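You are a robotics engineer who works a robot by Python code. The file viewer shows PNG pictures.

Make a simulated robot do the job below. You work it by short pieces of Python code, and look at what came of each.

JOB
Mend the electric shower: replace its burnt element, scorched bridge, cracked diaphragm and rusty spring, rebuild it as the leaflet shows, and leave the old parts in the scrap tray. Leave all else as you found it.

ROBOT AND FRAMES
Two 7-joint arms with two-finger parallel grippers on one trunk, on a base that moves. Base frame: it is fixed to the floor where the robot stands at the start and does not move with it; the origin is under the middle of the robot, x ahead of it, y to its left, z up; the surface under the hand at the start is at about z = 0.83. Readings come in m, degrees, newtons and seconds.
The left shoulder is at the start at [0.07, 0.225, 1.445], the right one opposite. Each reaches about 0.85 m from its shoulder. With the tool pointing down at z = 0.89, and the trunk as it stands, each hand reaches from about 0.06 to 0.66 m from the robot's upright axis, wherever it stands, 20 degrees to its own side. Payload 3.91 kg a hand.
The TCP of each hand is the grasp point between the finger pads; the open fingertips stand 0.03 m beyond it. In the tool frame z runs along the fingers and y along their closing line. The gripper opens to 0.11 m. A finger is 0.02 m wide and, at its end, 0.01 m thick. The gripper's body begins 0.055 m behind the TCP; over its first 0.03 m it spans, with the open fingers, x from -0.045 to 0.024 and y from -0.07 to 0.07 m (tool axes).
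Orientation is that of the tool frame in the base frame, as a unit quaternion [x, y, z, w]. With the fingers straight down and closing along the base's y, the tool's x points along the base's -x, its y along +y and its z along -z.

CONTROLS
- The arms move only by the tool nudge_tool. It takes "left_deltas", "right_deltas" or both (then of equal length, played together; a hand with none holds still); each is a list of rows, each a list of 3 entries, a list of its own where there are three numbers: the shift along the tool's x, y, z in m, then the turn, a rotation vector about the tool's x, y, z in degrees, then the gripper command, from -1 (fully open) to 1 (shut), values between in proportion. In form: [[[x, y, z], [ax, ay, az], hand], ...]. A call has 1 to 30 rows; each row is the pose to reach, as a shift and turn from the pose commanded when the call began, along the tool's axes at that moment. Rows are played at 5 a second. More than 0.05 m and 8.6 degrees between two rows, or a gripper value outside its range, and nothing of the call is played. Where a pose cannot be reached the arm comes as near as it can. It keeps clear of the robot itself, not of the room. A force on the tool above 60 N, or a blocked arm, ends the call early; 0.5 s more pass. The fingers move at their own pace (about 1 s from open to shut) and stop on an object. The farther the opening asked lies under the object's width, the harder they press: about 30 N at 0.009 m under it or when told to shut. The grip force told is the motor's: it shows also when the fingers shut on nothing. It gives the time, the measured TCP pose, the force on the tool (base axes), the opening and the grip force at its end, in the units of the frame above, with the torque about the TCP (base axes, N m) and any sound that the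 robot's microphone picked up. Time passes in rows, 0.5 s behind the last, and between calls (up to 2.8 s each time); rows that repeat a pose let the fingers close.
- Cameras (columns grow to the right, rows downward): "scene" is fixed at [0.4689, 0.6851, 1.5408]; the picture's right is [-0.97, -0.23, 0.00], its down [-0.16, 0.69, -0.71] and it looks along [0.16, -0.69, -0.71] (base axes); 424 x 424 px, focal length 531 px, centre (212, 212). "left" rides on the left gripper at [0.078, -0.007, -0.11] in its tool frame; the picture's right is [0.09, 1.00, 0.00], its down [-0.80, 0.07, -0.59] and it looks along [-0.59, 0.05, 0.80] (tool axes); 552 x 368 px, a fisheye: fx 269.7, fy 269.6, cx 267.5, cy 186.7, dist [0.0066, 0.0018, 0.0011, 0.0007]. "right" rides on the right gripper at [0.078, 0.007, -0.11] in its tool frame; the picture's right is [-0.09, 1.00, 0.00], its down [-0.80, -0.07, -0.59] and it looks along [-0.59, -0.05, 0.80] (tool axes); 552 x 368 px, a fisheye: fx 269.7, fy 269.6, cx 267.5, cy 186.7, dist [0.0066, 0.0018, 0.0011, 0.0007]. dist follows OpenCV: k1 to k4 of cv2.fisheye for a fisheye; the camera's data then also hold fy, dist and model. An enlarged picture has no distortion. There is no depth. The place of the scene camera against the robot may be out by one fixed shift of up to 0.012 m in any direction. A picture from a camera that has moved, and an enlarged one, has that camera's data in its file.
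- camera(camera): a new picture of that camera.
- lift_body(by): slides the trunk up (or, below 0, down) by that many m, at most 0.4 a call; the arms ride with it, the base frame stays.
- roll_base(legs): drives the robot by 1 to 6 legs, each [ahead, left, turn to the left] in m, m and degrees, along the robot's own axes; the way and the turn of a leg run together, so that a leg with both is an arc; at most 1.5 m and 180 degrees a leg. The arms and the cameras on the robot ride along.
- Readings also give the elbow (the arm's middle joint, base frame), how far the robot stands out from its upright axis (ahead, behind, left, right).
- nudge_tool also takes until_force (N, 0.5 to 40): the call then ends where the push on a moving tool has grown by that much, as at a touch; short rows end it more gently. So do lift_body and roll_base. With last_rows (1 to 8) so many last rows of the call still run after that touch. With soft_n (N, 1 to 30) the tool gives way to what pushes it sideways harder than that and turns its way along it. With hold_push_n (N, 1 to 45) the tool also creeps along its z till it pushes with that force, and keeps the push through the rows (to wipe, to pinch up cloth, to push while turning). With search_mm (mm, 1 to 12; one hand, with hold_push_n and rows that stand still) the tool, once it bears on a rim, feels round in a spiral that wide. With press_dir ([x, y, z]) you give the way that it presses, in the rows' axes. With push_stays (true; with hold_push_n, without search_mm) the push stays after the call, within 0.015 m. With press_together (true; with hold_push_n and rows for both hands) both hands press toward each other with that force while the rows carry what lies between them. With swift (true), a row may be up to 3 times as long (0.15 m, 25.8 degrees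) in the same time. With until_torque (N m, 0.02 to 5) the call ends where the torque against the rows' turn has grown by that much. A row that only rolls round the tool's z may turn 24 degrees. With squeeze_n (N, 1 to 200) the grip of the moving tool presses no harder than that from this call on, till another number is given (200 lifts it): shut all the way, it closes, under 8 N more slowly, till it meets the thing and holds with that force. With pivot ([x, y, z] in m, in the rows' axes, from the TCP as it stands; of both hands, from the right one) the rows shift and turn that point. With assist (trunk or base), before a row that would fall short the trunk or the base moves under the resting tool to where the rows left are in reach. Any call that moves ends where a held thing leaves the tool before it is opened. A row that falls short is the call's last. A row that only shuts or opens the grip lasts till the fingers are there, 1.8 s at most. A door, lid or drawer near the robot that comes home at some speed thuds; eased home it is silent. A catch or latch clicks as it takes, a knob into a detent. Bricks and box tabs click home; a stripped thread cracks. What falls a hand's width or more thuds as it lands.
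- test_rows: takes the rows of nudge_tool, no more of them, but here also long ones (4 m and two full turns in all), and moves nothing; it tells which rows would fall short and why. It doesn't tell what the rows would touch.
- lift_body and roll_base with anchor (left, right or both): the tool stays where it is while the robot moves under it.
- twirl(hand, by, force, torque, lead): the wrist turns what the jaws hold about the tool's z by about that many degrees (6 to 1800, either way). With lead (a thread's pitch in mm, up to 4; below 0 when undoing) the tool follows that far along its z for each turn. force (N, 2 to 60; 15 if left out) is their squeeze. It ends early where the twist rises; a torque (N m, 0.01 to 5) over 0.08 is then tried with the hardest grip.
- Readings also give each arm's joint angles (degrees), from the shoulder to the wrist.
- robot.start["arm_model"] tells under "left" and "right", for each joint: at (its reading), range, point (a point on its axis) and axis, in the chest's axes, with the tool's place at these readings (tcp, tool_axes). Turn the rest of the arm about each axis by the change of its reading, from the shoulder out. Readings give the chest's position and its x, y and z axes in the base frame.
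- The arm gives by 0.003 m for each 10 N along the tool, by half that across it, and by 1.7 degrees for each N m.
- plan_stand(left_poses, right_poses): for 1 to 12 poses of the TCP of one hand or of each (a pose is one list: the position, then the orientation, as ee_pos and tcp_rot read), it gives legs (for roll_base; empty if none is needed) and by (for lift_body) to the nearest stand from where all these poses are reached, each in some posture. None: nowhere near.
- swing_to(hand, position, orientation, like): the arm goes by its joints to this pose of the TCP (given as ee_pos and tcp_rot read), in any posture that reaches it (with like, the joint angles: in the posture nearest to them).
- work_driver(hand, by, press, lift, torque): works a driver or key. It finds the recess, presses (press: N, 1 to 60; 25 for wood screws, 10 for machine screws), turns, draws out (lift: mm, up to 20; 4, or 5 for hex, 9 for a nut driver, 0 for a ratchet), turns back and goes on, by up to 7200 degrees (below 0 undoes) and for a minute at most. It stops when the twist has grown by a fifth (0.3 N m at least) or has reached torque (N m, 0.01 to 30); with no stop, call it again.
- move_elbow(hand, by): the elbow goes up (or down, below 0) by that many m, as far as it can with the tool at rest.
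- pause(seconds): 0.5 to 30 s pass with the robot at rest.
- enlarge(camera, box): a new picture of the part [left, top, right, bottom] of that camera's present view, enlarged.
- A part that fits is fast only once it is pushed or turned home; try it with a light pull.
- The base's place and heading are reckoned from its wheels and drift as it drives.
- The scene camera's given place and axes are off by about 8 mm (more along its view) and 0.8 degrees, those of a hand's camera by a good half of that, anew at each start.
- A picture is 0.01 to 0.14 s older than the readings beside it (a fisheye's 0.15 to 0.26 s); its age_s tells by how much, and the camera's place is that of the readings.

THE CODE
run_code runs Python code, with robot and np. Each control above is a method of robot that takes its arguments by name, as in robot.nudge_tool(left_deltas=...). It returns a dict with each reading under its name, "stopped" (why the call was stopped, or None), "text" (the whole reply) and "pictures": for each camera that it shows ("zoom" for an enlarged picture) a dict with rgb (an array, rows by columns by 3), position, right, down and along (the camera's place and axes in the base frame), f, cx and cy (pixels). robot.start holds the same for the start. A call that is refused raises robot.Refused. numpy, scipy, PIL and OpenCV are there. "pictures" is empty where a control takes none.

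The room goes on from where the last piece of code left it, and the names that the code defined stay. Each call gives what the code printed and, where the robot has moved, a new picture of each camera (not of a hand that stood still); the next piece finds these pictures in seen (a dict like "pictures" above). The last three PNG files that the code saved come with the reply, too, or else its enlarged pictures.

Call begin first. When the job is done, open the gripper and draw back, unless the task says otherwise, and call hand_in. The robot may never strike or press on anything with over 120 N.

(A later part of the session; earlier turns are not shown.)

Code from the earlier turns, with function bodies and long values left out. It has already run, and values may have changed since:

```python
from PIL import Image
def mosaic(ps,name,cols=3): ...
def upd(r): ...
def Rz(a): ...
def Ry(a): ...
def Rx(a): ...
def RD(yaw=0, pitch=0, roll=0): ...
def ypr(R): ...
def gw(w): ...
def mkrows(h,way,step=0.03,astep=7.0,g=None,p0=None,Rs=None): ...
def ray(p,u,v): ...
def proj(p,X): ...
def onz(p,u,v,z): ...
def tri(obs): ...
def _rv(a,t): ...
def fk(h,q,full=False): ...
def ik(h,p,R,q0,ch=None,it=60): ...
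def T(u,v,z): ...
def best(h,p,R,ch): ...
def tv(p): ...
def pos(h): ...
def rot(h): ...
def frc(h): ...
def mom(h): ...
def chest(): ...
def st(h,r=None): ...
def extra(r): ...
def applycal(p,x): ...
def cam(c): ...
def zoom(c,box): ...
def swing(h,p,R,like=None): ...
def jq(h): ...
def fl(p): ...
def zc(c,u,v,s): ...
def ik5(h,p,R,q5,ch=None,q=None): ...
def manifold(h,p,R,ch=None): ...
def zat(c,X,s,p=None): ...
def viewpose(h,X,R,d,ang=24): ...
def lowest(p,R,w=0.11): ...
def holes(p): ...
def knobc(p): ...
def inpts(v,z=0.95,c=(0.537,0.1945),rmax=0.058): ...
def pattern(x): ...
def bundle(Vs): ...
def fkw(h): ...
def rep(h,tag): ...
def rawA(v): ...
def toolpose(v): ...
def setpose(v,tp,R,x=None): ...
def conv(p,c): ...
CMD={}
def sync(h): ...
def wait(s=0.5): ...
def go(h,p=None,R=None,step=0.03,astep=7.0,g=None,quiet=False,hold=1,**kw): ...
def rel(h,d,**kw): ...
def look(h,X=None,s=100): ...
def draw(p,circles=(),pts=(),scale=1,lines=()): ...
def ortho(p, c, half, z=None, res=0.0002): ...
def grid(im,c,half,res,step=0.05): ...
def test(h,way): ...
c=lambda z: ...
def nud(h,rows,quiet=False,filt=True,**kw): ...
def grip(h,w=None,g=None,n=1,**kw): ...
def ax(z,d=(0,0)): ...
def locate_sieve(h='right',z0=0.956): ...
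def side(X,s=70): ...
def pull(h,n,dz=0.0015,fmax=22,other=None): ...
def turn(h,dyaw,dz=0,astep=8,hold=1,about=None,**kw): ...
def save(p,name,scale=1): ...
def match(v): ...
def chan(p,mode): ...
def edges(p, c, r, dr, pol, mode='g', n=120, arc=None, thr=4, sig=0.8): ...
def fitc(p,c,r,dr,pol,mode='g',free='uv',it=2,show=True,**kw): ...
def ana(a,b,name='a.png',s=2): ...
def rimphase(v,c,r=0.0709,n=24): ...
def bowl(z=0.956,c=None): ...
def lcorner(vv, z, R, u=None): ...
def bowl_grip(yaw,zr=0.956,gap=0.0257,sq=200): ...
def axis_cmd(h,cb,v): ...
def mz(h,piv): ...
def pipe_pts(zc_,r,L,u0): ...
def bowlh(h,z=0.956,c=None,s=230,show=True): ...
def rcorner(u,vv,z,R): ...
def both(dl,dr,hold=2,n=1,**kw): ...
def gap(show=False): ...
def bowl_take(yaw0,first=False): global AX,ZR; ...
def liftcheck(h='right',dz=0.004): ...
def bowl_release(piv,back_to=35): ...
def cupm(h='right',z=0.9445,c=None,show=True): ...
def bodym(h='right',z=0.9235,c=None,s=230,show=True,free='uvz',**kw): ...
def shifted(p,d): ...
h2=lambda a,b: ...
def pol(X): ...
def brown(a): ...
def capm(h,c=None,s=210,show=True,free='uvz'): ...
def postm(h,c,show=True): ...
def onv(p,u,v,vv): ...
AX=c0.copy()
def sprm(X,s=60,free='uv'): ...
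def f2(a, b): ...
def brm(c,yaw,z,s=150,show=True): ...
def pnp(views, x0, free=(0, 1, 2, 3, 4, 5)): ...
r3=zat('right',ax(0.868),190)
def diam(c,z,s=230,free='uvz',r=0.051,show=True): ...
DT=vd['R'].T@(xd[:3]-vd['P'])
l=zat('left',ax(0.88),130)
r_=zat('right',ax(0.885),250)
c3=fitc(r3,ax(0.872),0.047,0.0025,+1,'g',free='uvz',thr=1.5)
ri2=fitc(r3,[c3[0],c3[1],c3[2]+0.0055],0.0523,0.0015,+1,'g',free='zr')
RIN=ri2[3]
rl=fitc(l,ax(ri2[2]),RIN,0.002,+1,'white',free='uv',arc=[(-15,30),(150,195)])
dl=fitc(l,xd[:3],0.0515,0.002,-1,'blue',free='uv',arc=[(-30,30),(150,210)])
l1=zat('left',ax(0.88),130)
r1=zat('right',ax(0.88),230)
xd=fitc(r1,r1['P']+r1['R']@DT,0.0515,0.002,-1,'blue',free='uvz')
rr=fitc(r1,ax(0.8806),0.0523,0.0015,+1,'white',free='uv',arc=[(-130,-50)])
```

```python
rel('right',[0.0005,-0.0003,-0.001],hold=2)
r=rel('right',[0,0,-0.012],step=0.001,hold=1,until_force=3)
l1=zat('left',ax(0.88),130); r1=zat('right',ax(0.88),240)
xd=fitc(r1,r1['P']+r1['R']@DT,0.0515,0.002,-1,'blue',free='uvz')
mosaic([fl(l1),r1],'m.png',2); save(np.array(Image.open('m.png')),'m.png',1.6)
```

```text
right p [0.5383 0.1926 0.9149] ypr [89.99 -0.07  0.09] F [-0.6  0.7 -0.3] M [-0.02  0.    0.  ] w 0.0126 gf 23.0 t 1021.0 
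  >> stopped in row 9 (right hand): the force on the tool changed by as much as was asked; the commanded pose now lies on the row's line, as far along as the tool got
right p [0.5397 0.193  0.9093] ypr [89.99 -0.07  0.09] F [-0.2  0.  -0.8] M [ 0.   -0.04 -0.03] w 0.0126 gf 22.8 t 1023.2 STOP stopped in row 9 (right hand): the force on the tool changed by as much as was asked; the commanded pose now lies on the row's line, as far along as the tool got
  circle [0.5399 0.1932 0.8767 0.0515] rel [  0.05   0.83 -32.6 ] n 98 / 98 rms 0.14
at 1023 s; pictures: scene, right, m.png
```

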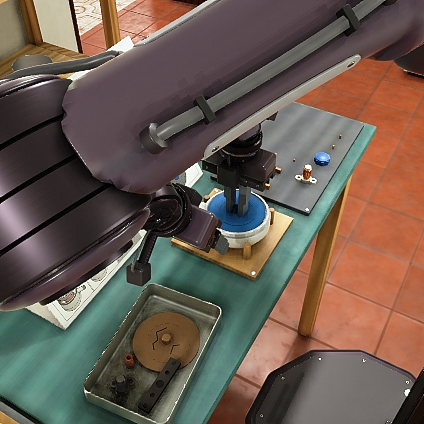

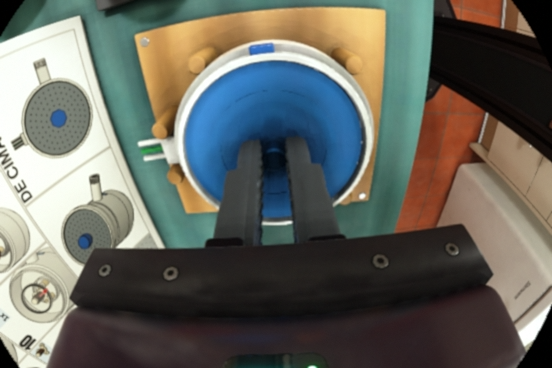

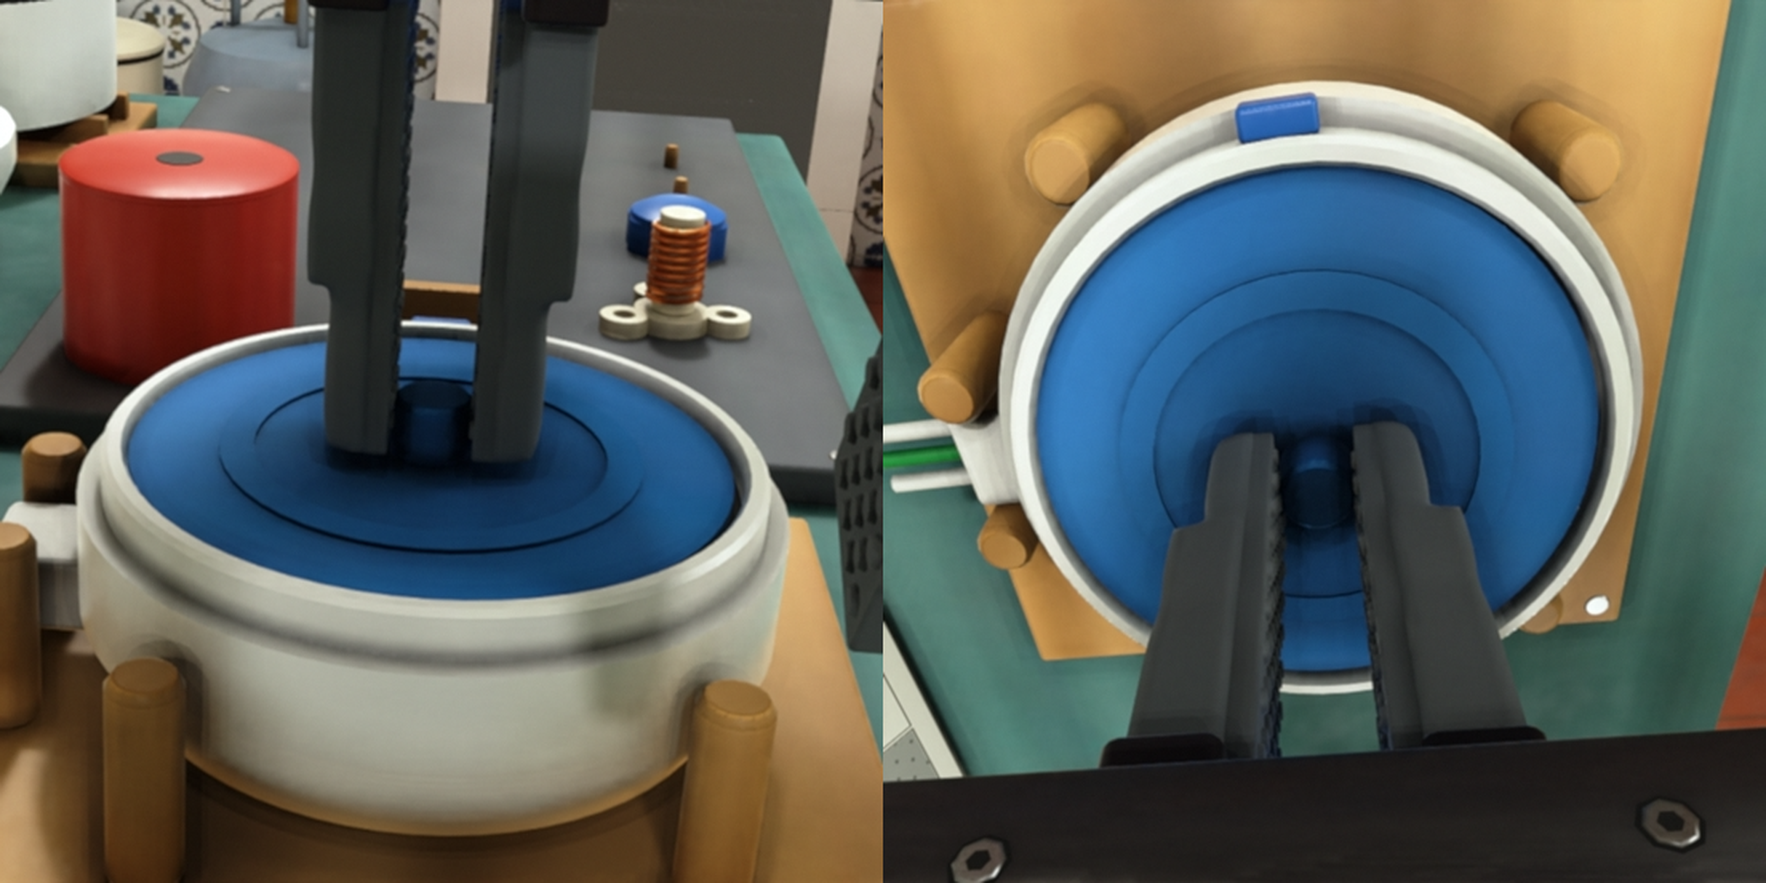

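```python
rel('right',[-0.0004,0,-0.0005],hold=2)
grip('right',w=0.03,n=2)
rel('right',[0,0,0.045],step=0.01,hold=3,g=gw(0.062),squeeze_n=200)
l1=zat('left',ax(0.88),130); r1=zat('right',ax(0.88),210)
xd=fitc(r1,ax(0.876),0.0515,0.002,-1,'blue',free='uvz')
KEYPIC=r1
mosaic([fl(l1),r1],'m.png',2); save(np.array(Image.open('m.png')),'m.png',1.6)
```

```text
right p [0.5404 0.1927 0.9087] ypr [89.99 -0.23  0.11] F [ 0.3  0.4 -0.6] M [ 0.03 -0.    0.  ] w 0.0126 gf 23.0 t 1024.0 
right p [0.539  0.1908 0.9095] ypr [89.99 -0.05  0.25] F [-0.3  0.1 -0.3] M [0.03 0.04 0.02] w 0.0296 gf 0.1 t 1025.0 
right p [0.5392 0.1918 0.9526] ypr [89.99 -0.05  0.25] F [-0.2  0.2  0.1] M [0.01 0.01 0.  ] w 0.0617 gf 0.0 t 1026.7 
  circle [0.54   0.1929 0.875  0.0515] rel [  1.02   1.14 -77.95] n 110 / 110 rms 0.18
at 1027 s; pictures: scene, right, m.png
```

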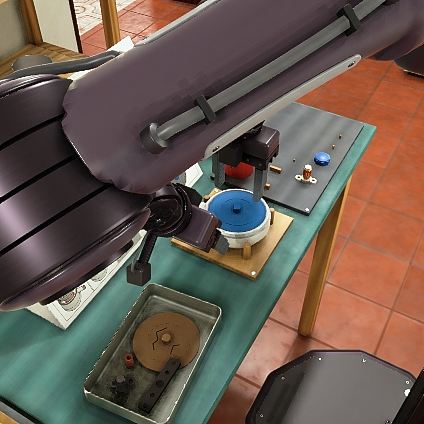

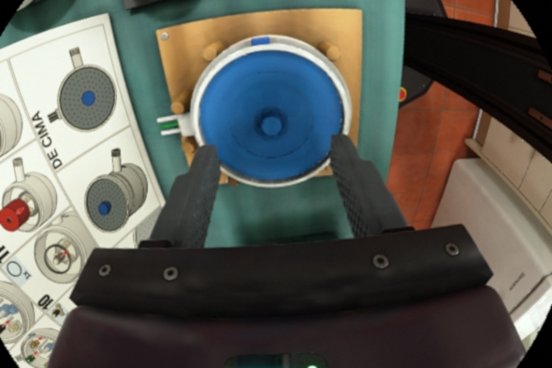

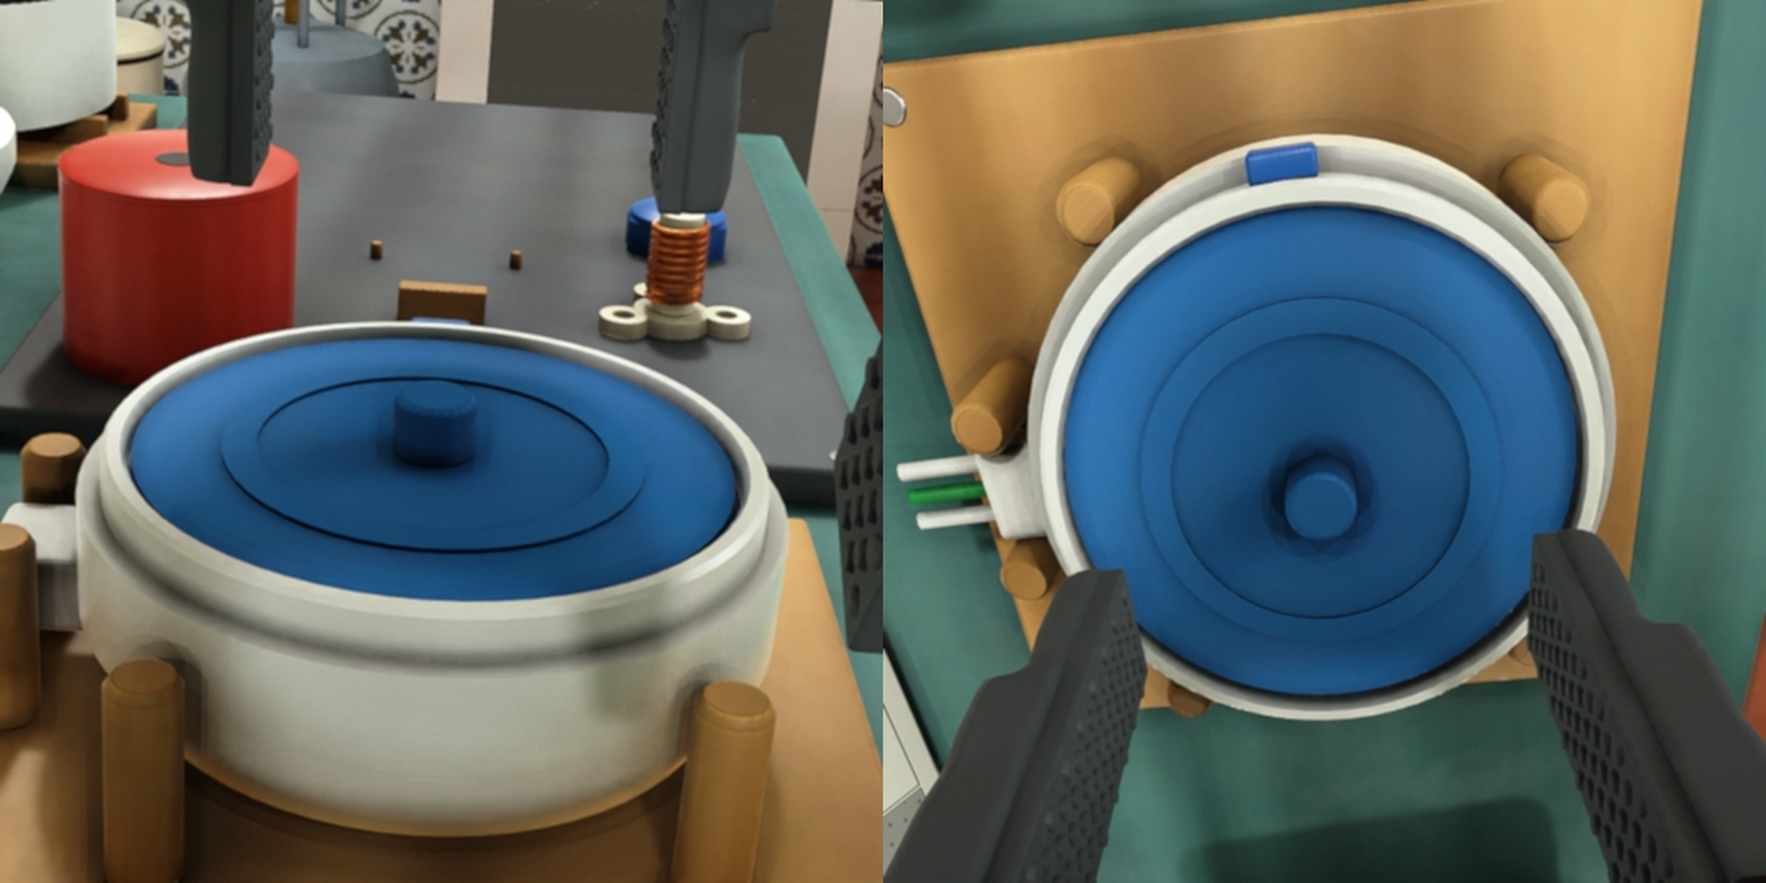

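```python
rr=fitc(r1,ax(0.8795),0.0523,0.0015,+1,'white',free='uvz',arc=[(-160,-20)])
K=onz(r1,1282/1.6-552,166/1.6,0.877); print(K, np.degrees(np.arctan2(K[1]-rr[1],K[0]-rr[0])), np.hypot(K[1]-rr[1],K[0]-rr[0]))
go('right',ax(1.01),RD(90,0))
test('right',[([0.62,-0.1,1.02],RD(135,0)),([0.7365,-0.16,1.0],RD(180,0)),([0.7365,-0.16,0.893],RD(180,0))])
go('right',[0.62,-0.1,1.02],RD(135,0))
go('right',[0.7365,-0.16,1.0],RD(180,0))
go('right',[0.7365,-0.16,0.955],RD(180,0),hold=3)
ci,v=bodym('right',0.8945,(0.7365,-0.16),s=260)
save(draw(v,[(ci[:3],ci[3])],[],2),'b.png')
```

```text
circle [0.5402 0.1929 0.8781 0.0523] rel [  1.25   1.18 -74.85] n 42 / 42 rms 0.11
[0.5416 0.1352 0.877 ] -88.63245855863157 0.05775893439590163
right p [0.5415 0.1916 1.0091] ypr [90.15  0.07 -0.09] F [ 1.  -0.3  1.6] M [0.02 0.03 0.  ] w 0.0617 gf 0.0 t 1027.8 
every row is in reach
right p [ 0.619  -0.0994  1.0221] ypr [135.17   0.     0.  ] F [ 0.3 -0.6 -0.3] M [-0.01 -0.    0.  ] w 0.0617 gf 0.1 t 1031.4 
right p [ 0.7351 -0.1601  1.0009] ypr [179.9    0.11  -0.02] F [-0.5  0.1 -0.7] M [0.   0.02 0.03] w 0.0617 gf 0.0 t 1033.5 
right p [ 0.737  -0.1586  0.9559] ypr [179.79   0.11  -0.02] F [-1.4 -0.4 -0.3] M [ 0.04 -0.01  0.  ] w 0.0617 gf 0.0 t 1034.7 
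  circle [ 0.7364 -0.1575  0.8942  0.0535] rel [  0.24   0.87 -61.47] n 93 / 94 rms 0.08
at 1035 s; pictures: scene, right, b.png
```

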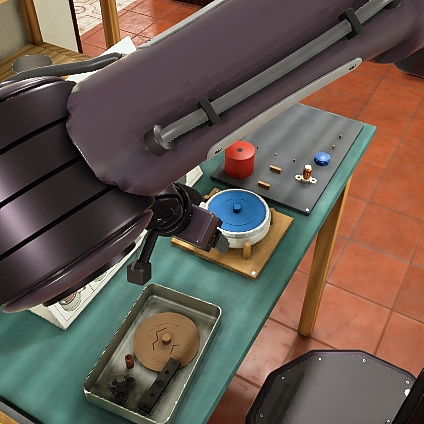

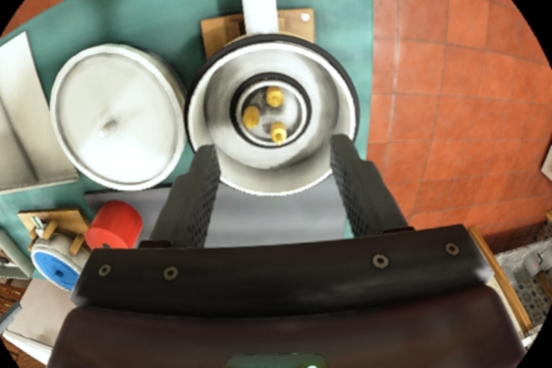

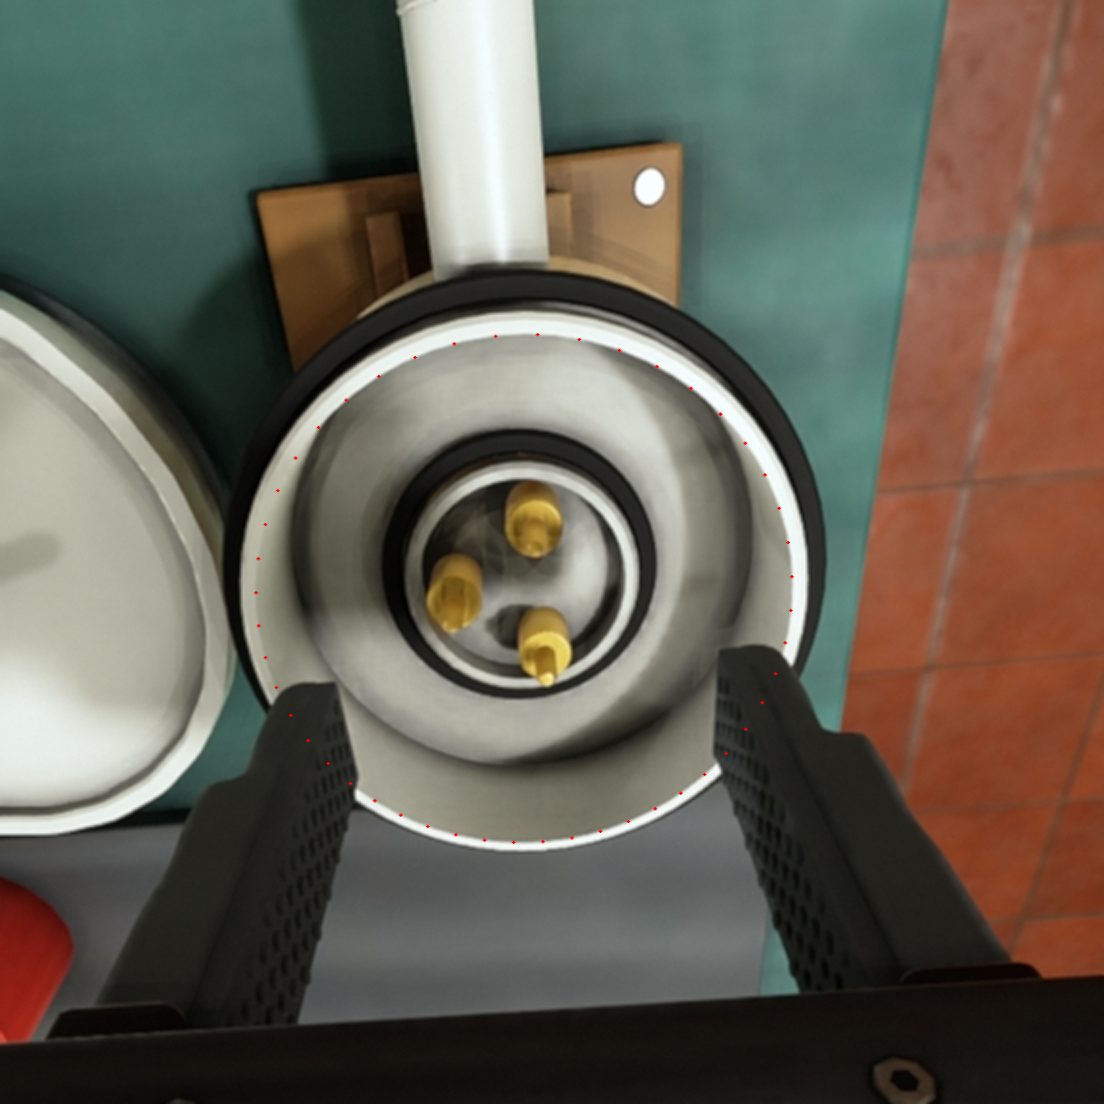

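```python
pp=[onz(v,*h2(*q),0.871) for q in [(467.5,14),(492.5,262)]]; print('pipe dir',np.degrees(np.arctan2(pp[0][1]-ci[1],pp[0][0]-ci[0])),np.degrees(np.arctan2(pp[1][1]-ci[1],pp[1][0]-ci[0])))
d=ci[:3]-v['P']
rel('right',[d[0],d[1],-0.045],step=0.012,hold=3)
ci,v=bodym('right',0.8945,ci,s=300)
d=ci[:3]-v['P']
rel('right',[d[0],d[1],-0.008],step=0.004,hold=3)
ci,v=bodym('right',0.8945,ci,s=320)
save(draw(v,[(ci[:3],ci[3])],[],2),'b.png')
```

```text
pipe dir 0.14119649181313526 -0.13559695684077294
right p [ 0.7365 -0.1594  0.9102] ypr [179.79   0.11  -0.02] F [ 0.4 -0.9 -0.6] M [-0.03 -0.01 -0.01] w 0.0617 gf 0.0 t 1036.3 
  circle [ 0.7357 -0.1602  0.8938  0.0535] rel [ -0.73  -0.6  -17.04] n 95 / 97 rms 0.07
right p [ 0.7364 -0.1597  0.902 ] ypr [179.9    0.11  -0.02] F [ 1.4  0.1 -0.5] M [-0.03  0.03 -0.01] w 0.0617 gf 0.0 t 1037.6 
  circle [ 0.736  -0.1587  0.8937  0.0535] rel [-0.55  1.08 -8.6 ] n 83 / 84 rms 0.09
at 1038 s; pictures: scene, right, b.png
```

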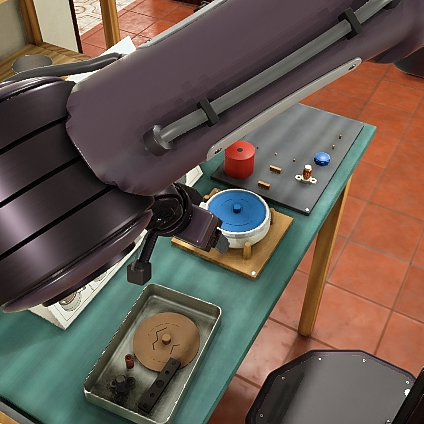

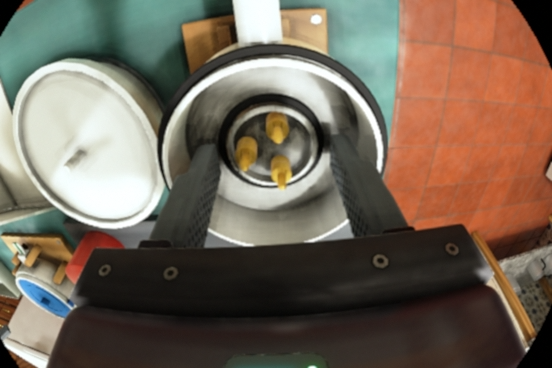

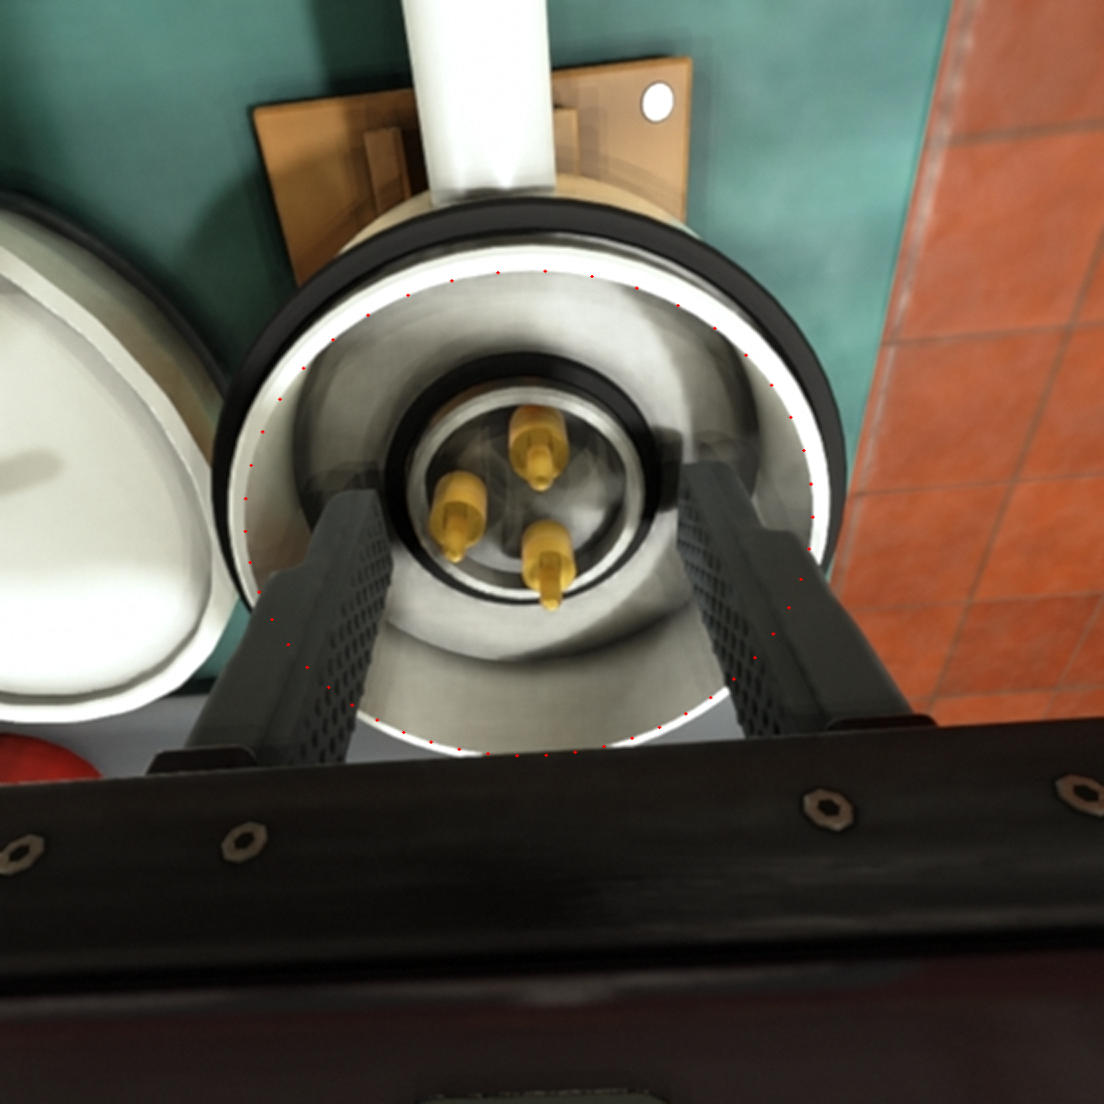

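```python
d=ci[:3]-v['P']
rel('right',[d[0]*0.8,d[1]*0.8,-0.002],hold=3,g=gw(0.059))
ci,v=bodym('right',0.8945,ci,s=320)
r=rel('right',[0,0,-0.011],step=0.001,hold=1,until_force=2.5)
ci,v=bodym('right',0.8945,ci,s=330)
save(zat('right',[ci[0],ci[1],0.866],150),'b.png',2)
```

```text
right p [ 0.736  -0.1587  0.9006] ypr [179.9   0.    0. ] F [ 0.4 -0.5  0. ] M [ 0.   -0.01  0.03] w 0.0586 gf 0.0 t 1038.5 
  circle [ 0.7354 -0.1587  0.8943  0.0535] rel [-0.44  0.42 -6.26] n 78 / 83 rms 0.08
  >> stopped in row 8 (right hand): the force on the tool changed by as much as was asked; the commanded pose now lies on the row's line, as far along as the tool got
right p [ 0.7364 -0.1596  0.8936] ypr [179.9   0.    0. ] F [-0.9 -1.2  0.7] M [-0.01 -0.   -0.03] w 0.0586 gf 0.2 t 1040.7 STOP stopped in row 8 (right hand): the force on the tool changed by as much as was asked; the commanded pose now lies on the row's line, as far along as the tool got
  circle [ 0.7368 -0.1588  0.8944  0.0535] rel [0.13 0.42 0.52] n 70 / 70 rms 0.08
at 1041 s; pictures: scene, right, b.png
```

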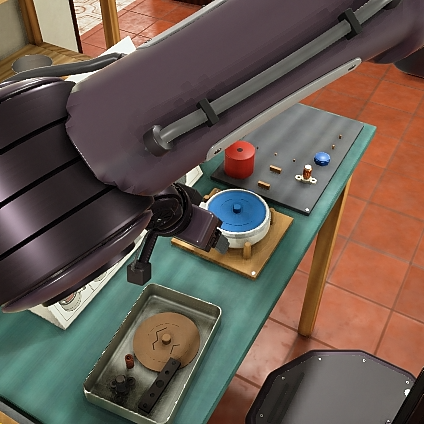

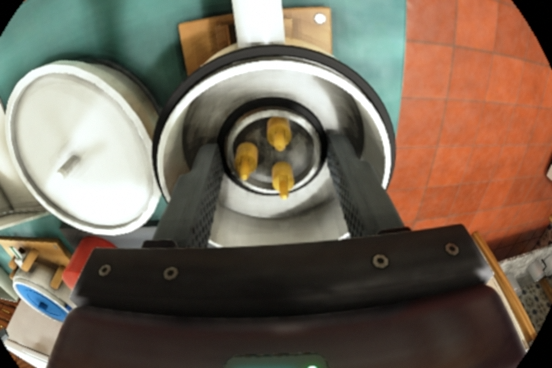

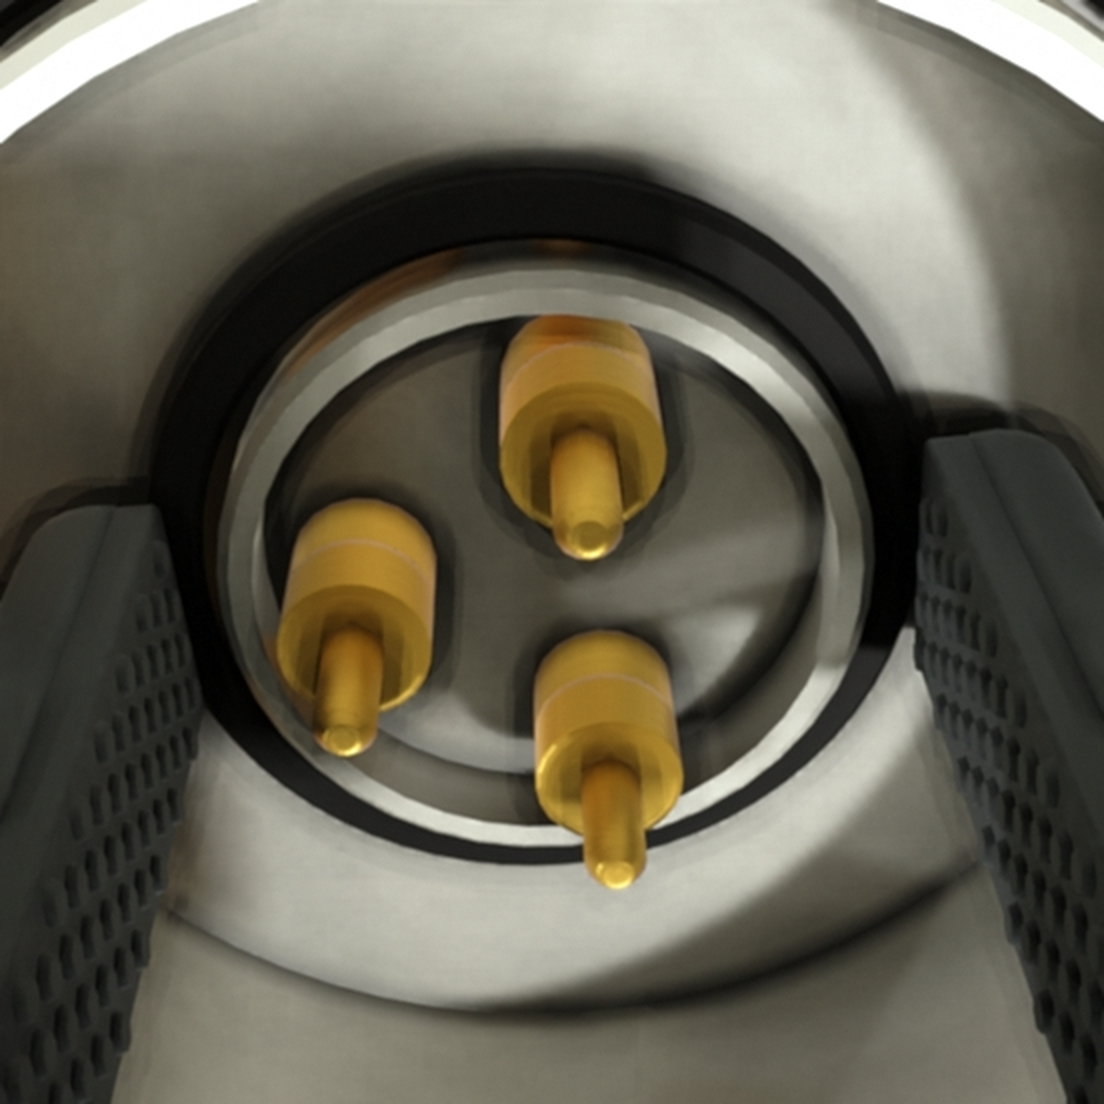

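```python
grip('right',g=1,n=2,squeeze_n=200)
wait(0.6); st('right')
ci,v=bodym('right',0.8945,ci,s=330)
rel('right',[0,0,0.006],step=0.002,hold=3)
ci,v=bodym('right',0.9005,ci,s=330)
rel('right',[0,0,0.02],step=0.004,hold=3)
ci,v=bodym('right',0.9205,ci,s=330)
BT=v['R'].T@(ci[:3]-v['P']); print(BT*1000)
save(draw(v,[(ci[:3],ci[3])],[],2),'b.png')
```

```text
right p [ 0.7339 -0.1573  0.8949] ypr [179.9   -0.23   0.03] F [-0.7  0.1 -2.6] M [ 0.01 -0.01  0.01] w 0.0516 gf 29.6 t 1042.4 
right p [ 0.7339 -0.1575  0.8952] ypr [179.9   -0.23   0.03] F [-0.1 -0.2 -2.6] M [-0.01 -0.01 -0.05] w 0.0516 gf 30.0 t 1043.0 
  circle [ 0.7345 -0.1578  0.8957  0.0535] rel [-0.35  0.32  0.49] n 69 / 70 rms 0.06
right p [ 0.737  -0.1578  0.9008] ypr [179.9   -0.23   0.03] F [ 0.9 -0.4 -1.8] M [-0.01 -0.02  0.02] w 0.0516 gf 30.0 t 1044.3 
  circle [ 0.7358 -0.1578  0.9019  0.0535] rel [-0.41  0.35  0.45] n 69 / 70 rms 0.09
right p [ 0.737  -0.1584  0.9217] ypr [179.79  -0.23   0.03] F [ 0.3 -0.2 -2. ] M [-0.01 -0.   -0.02] w 0.0516 gf 29.9 t 1046.0 
  circle [ 0.7363 -0.1578  0.9219  0.0535] rel [-0.31  0.3   0.49] n 69 / 70 rms 0.07
[-0.3159 -0.3027 -0.4877]
at 1046 s; pictures: scene, right, b.png
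```

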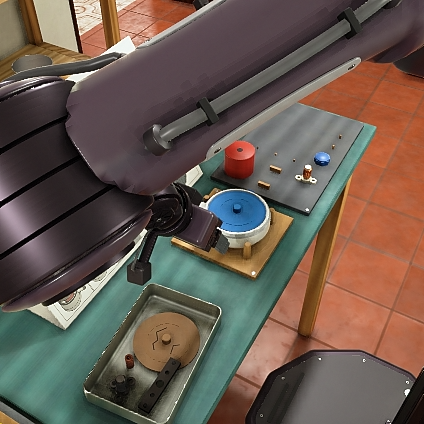

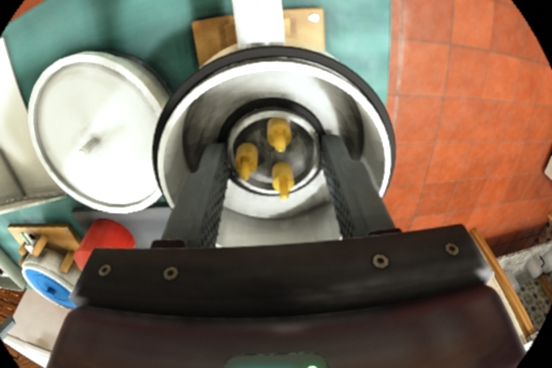

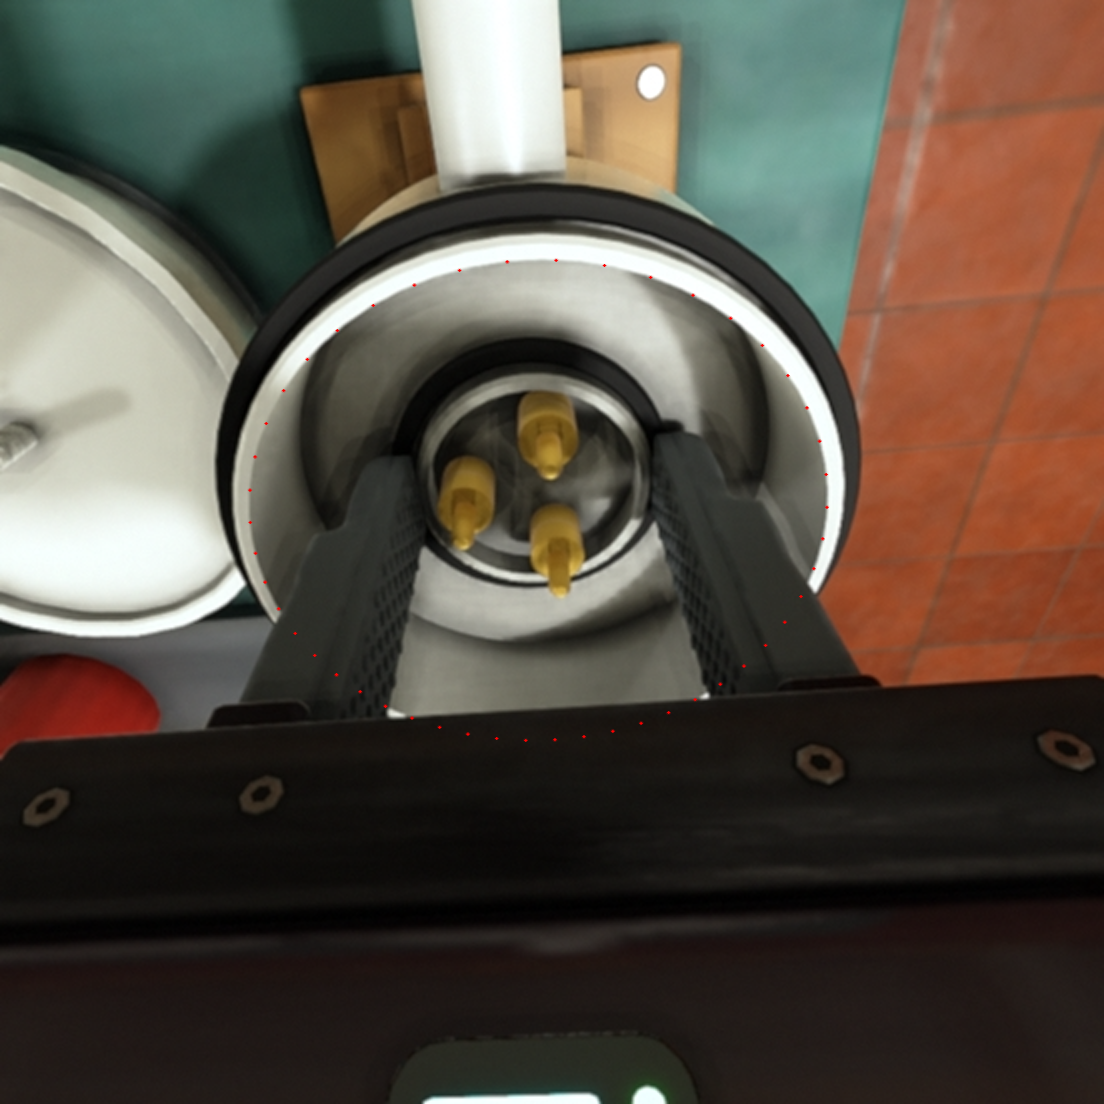

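```python
go('left',[0.54,0.35,0.95],RD(-90,-48),hold=2)
go('right',[0.7365,-0.158,0.99],RD(180,0),step=0.015)
go('right',[0.60,-0.08,0.99],RD(91.5,0),step=0.015,astep=5)
go('right',ax(0.99,(0,-0.04)),RD(91.5,0),step=0.018,hold=3)
ci,v=bodym('right',0.99,pos('right'),s=330)
BT=v['R'].T@(ci[:3]-v['P']); print(BT*1000)
go('right',ax(0.955,(0,0)),RD(91.5,0),step=0.012,hold=3)
l=zat('left',ax(0.895),150); save(fl(l),'l.png',2)
a=cam('right'); save(a,'a.png',2)
```

```text
left p [0.5403 0.351  0.9533] ypr [-89.88 -47.85   0.11] F [-0.   0.1  0.1] M [-0.01  0.02 -0.01] w 0.0801 gf 0.0 t 1047.9 
right p [ 0.7347 -0.1585  0.993 ] ypr [-179.74    0.1    -0.13] F [ 0.8  0.9 -1.4] M [-0.01  0.03  0.02] w 0.0516 gf 29.5 t 1049.4 
right p [ 0.5999 -0.0798  0.9905] ypr [91.78 -0.11 -0.23] F [-0.2  0.3 -1.4] M [-0.01 -0.01  0.  ] w 0.0516 gf 29.4 t 1053.5 
right p [0.5389 0.152  0.9883] ypr [91.46  0.14 -0.18] F [-0.1 -0.1 -2.1] M [ 0.01 -0.01  0.04] w 0.0516 gf 30.4 t 1057.8 
  circle [0.539  0.1523 0.9893 0.0535] rel [0.18 0.23 0.55] n 58 / 66 rms 0.09
[-0.2213 -0.1828 -0.5463]
right p [0.5389 0.1921 0.9548] ypr [91.3   0.14 -0.18] F [-0.1  0.3 -1.5] M [-0.03  0.    0.02] w 0.0516 gf 29.8 t 1059.5
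at 1060 s; pictures: scene, right, left, l.png, a.png
```

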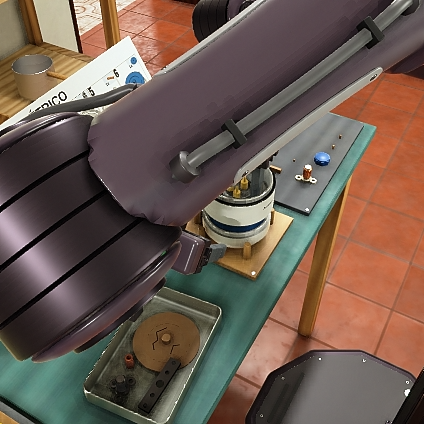

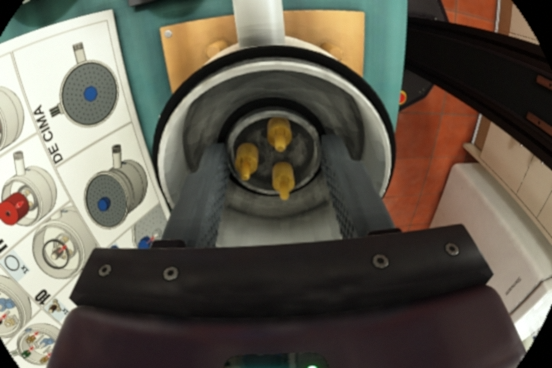

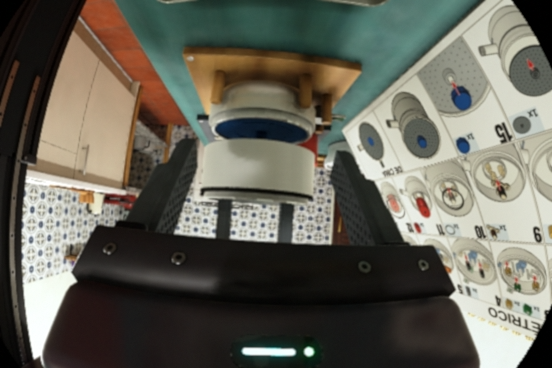

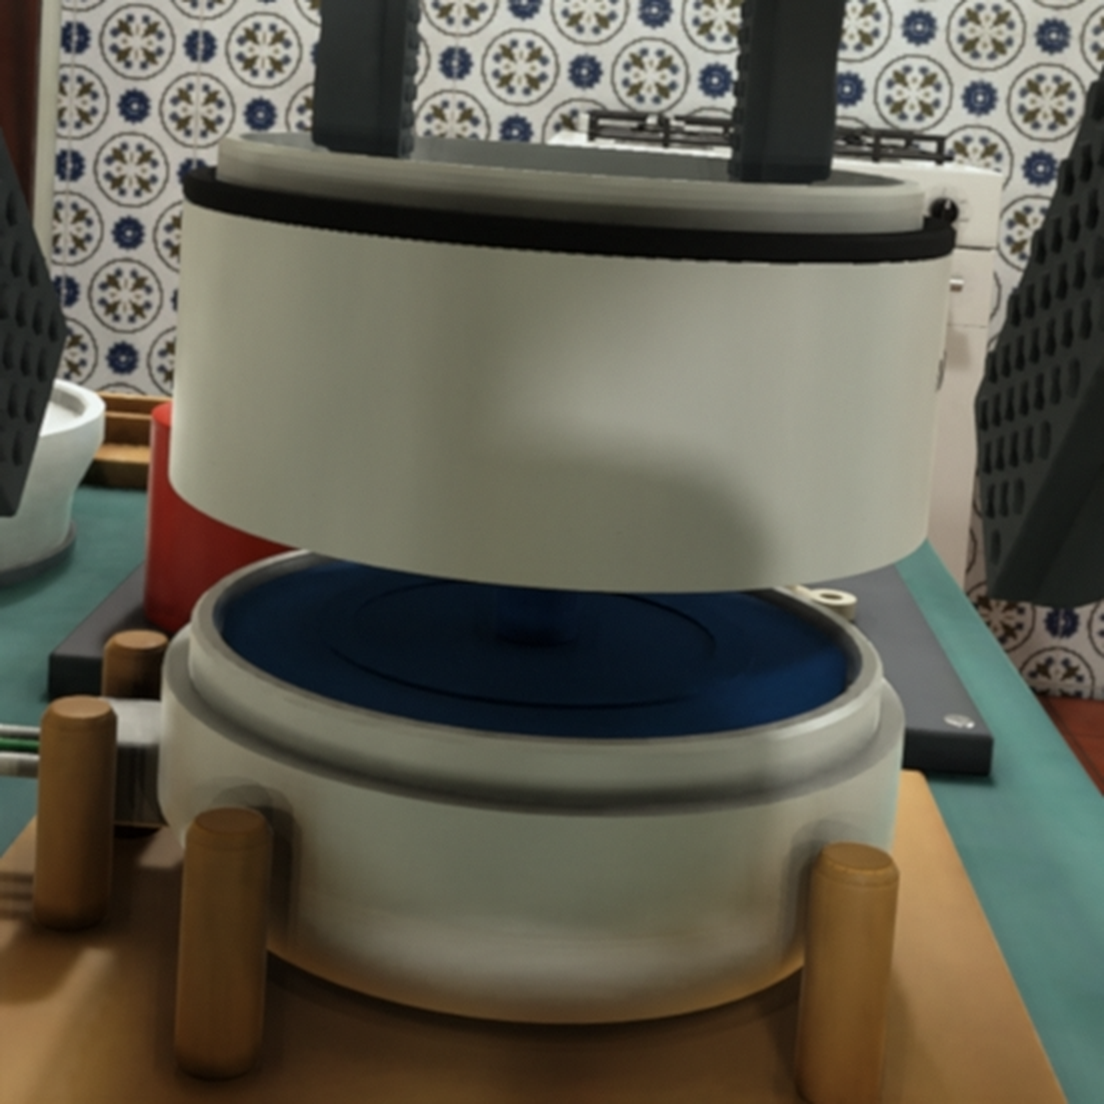

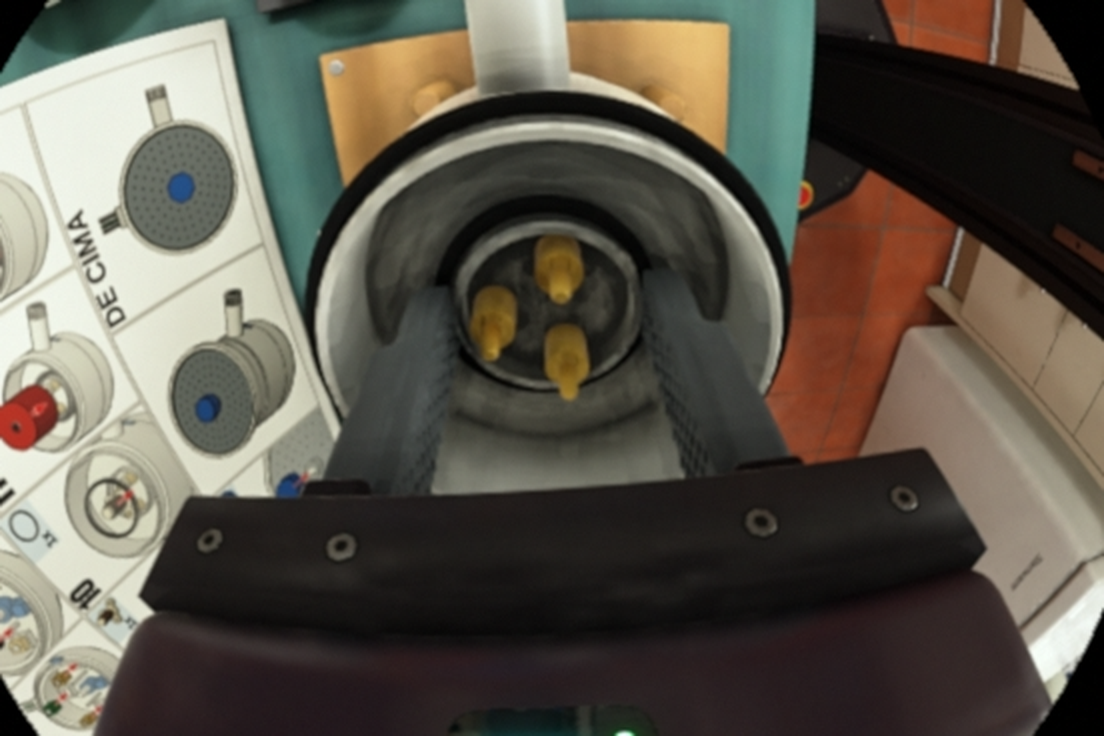

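```python
ZS=0.837
sB3=fitc(r3,onz(r3,1025-552,994-552,ZS),0.0035,0.0015,-1,'white',free='uvr')
sBr=fitc(r_,onz(r_,*h2(856,761),ZS),0.0035,0.0015,-1,'white',free='uvr')
sAr=onz(r_,*h2(53.5,148.5),ZS)
OFFA=(c3[:3]-sB3[:3])+(sBr[:3]-sAr); print('axis - screwA',OFFA)
za=zc('right',168,34,60); save(za,'z.png')
sA=fitc(za,onz(a,*h2(337,68),ZS),0.0035,0.0015,-1,'white',free='uvr')
axn=sA[:3]+OFFA; bc=za['P']+za['R']@BT; print('axis',axn,'body',bc,(axn-bc)*1000)
def lbody(l,zb,c=None):
    c=AX if c is None else c
    b1=fitc(l,[c[0],c[1],zb],0.0615,0.003,-1,'white',free='uz',arc=[(30,150)])
    return b1
b1=lbody(l,0.902); 
save(draw(l,[(b1[:3],0.0615),(ax(0.8705),0.0615),(ax(0.879),0.056)],[],2)[::-1,::-1],'l.png')
```

```text
circle [0.4677 0.2653 0.837  0.003 ] rel [ -71.23   74.46 -105.69] n 118 / 120 rms 0.12
  circle [0.4669 0.2653 0.837  0.003 ] rel [-71.59  72.36 -89.8 ] n 120 / 120 rms 0.11
axis - screwA [-0.079   0.0714  0.0367]
  circle [0.6185 0.1229 0.837  0.003 ] rel [  79.28  -69.69 -117.34] n 120 / 120 rms 0.09
axis [0.5394 0.1943 0.8737] body [0.5394 0.1928 0.9549] [  0.0584   1.4713 -81.1923]
  circle [0.5397 0.1927 0.9016 0.0615] rel [  -0.5  -158.52  -51.58] n 32 / 38 rms 0.19
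at 1060 s; pictures: z.png, l.png
```

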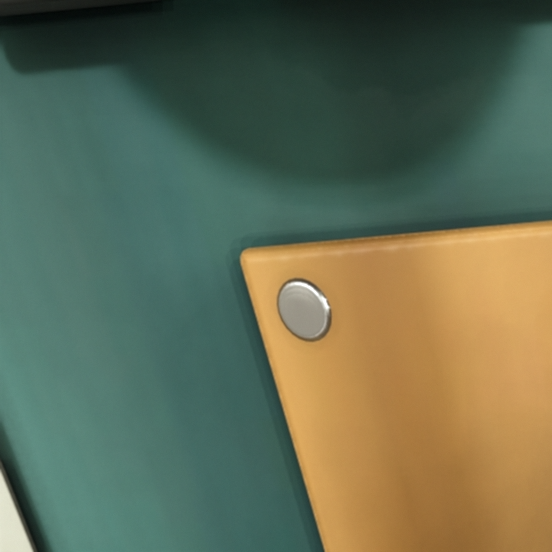

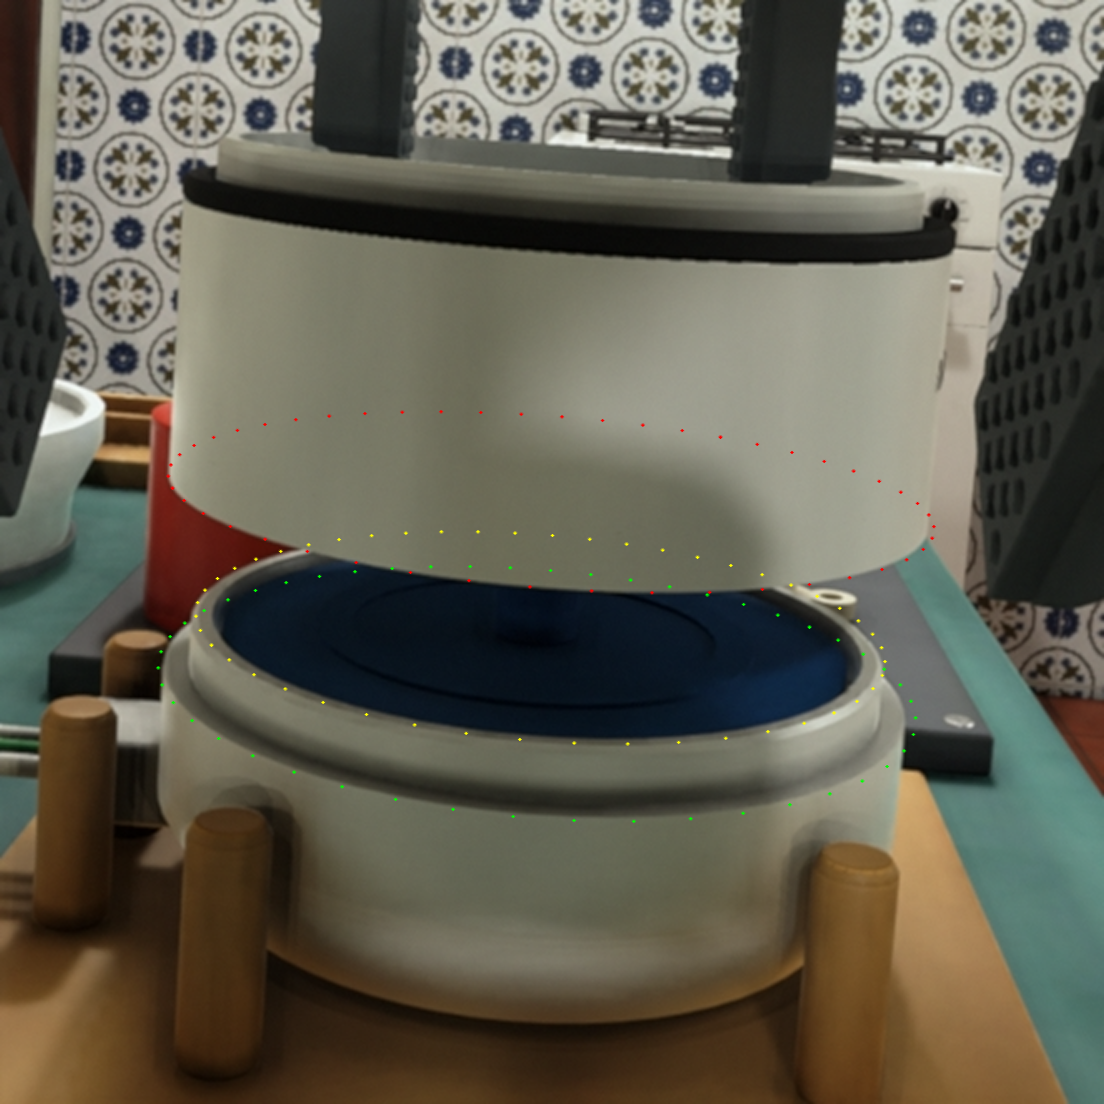

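```python
go('right',CMD['right'][0]+[0.0003,0.0012,-0.0195],Rz(0.15)@CMD['right'][1],step=0.005,hold=3)
def axis_by_screw(show=True):
    p=cam('right'); A0=np.array([0.6185,0.1229,ZS]); z=zat('right',A0,60,p)
    s=fitc(z,A0,0.003,0.0025,-1,'white',free='uv',show=False); s=fitc(z,s[:3],0.003,0.0008,-1,'white',free='uvr',show=False)
    an=s[:3]+OFFA
    if show: print(' axis',an[:2],'r',round(s[3]*1000,2),'axis-TCP',np.round((an-z['P'])*1000,2))
    return an,z
an,z=axis_by_screw(); print((an-(z['P']+z['R']@BT))*1000)
l=zat('left',ax(0.885),130); save(fl(l),'l.png',2)
```

```text
right p [0.539  0.1935 0.9339] ypr [91.62  0.25  0.05] F [ 0.2  0.7 -1.8] M [-0.01 -0.    0.02] w 0.0516 gf 28.9 t 1061.0 
 axis [0.5389 0.1935] r 3.03 axis-TCP [ -0.05   0.33 -60.66]
[ -0.231    0.0974 -61.2061]
at 1061 s; pictures: scene, right, l.png
```

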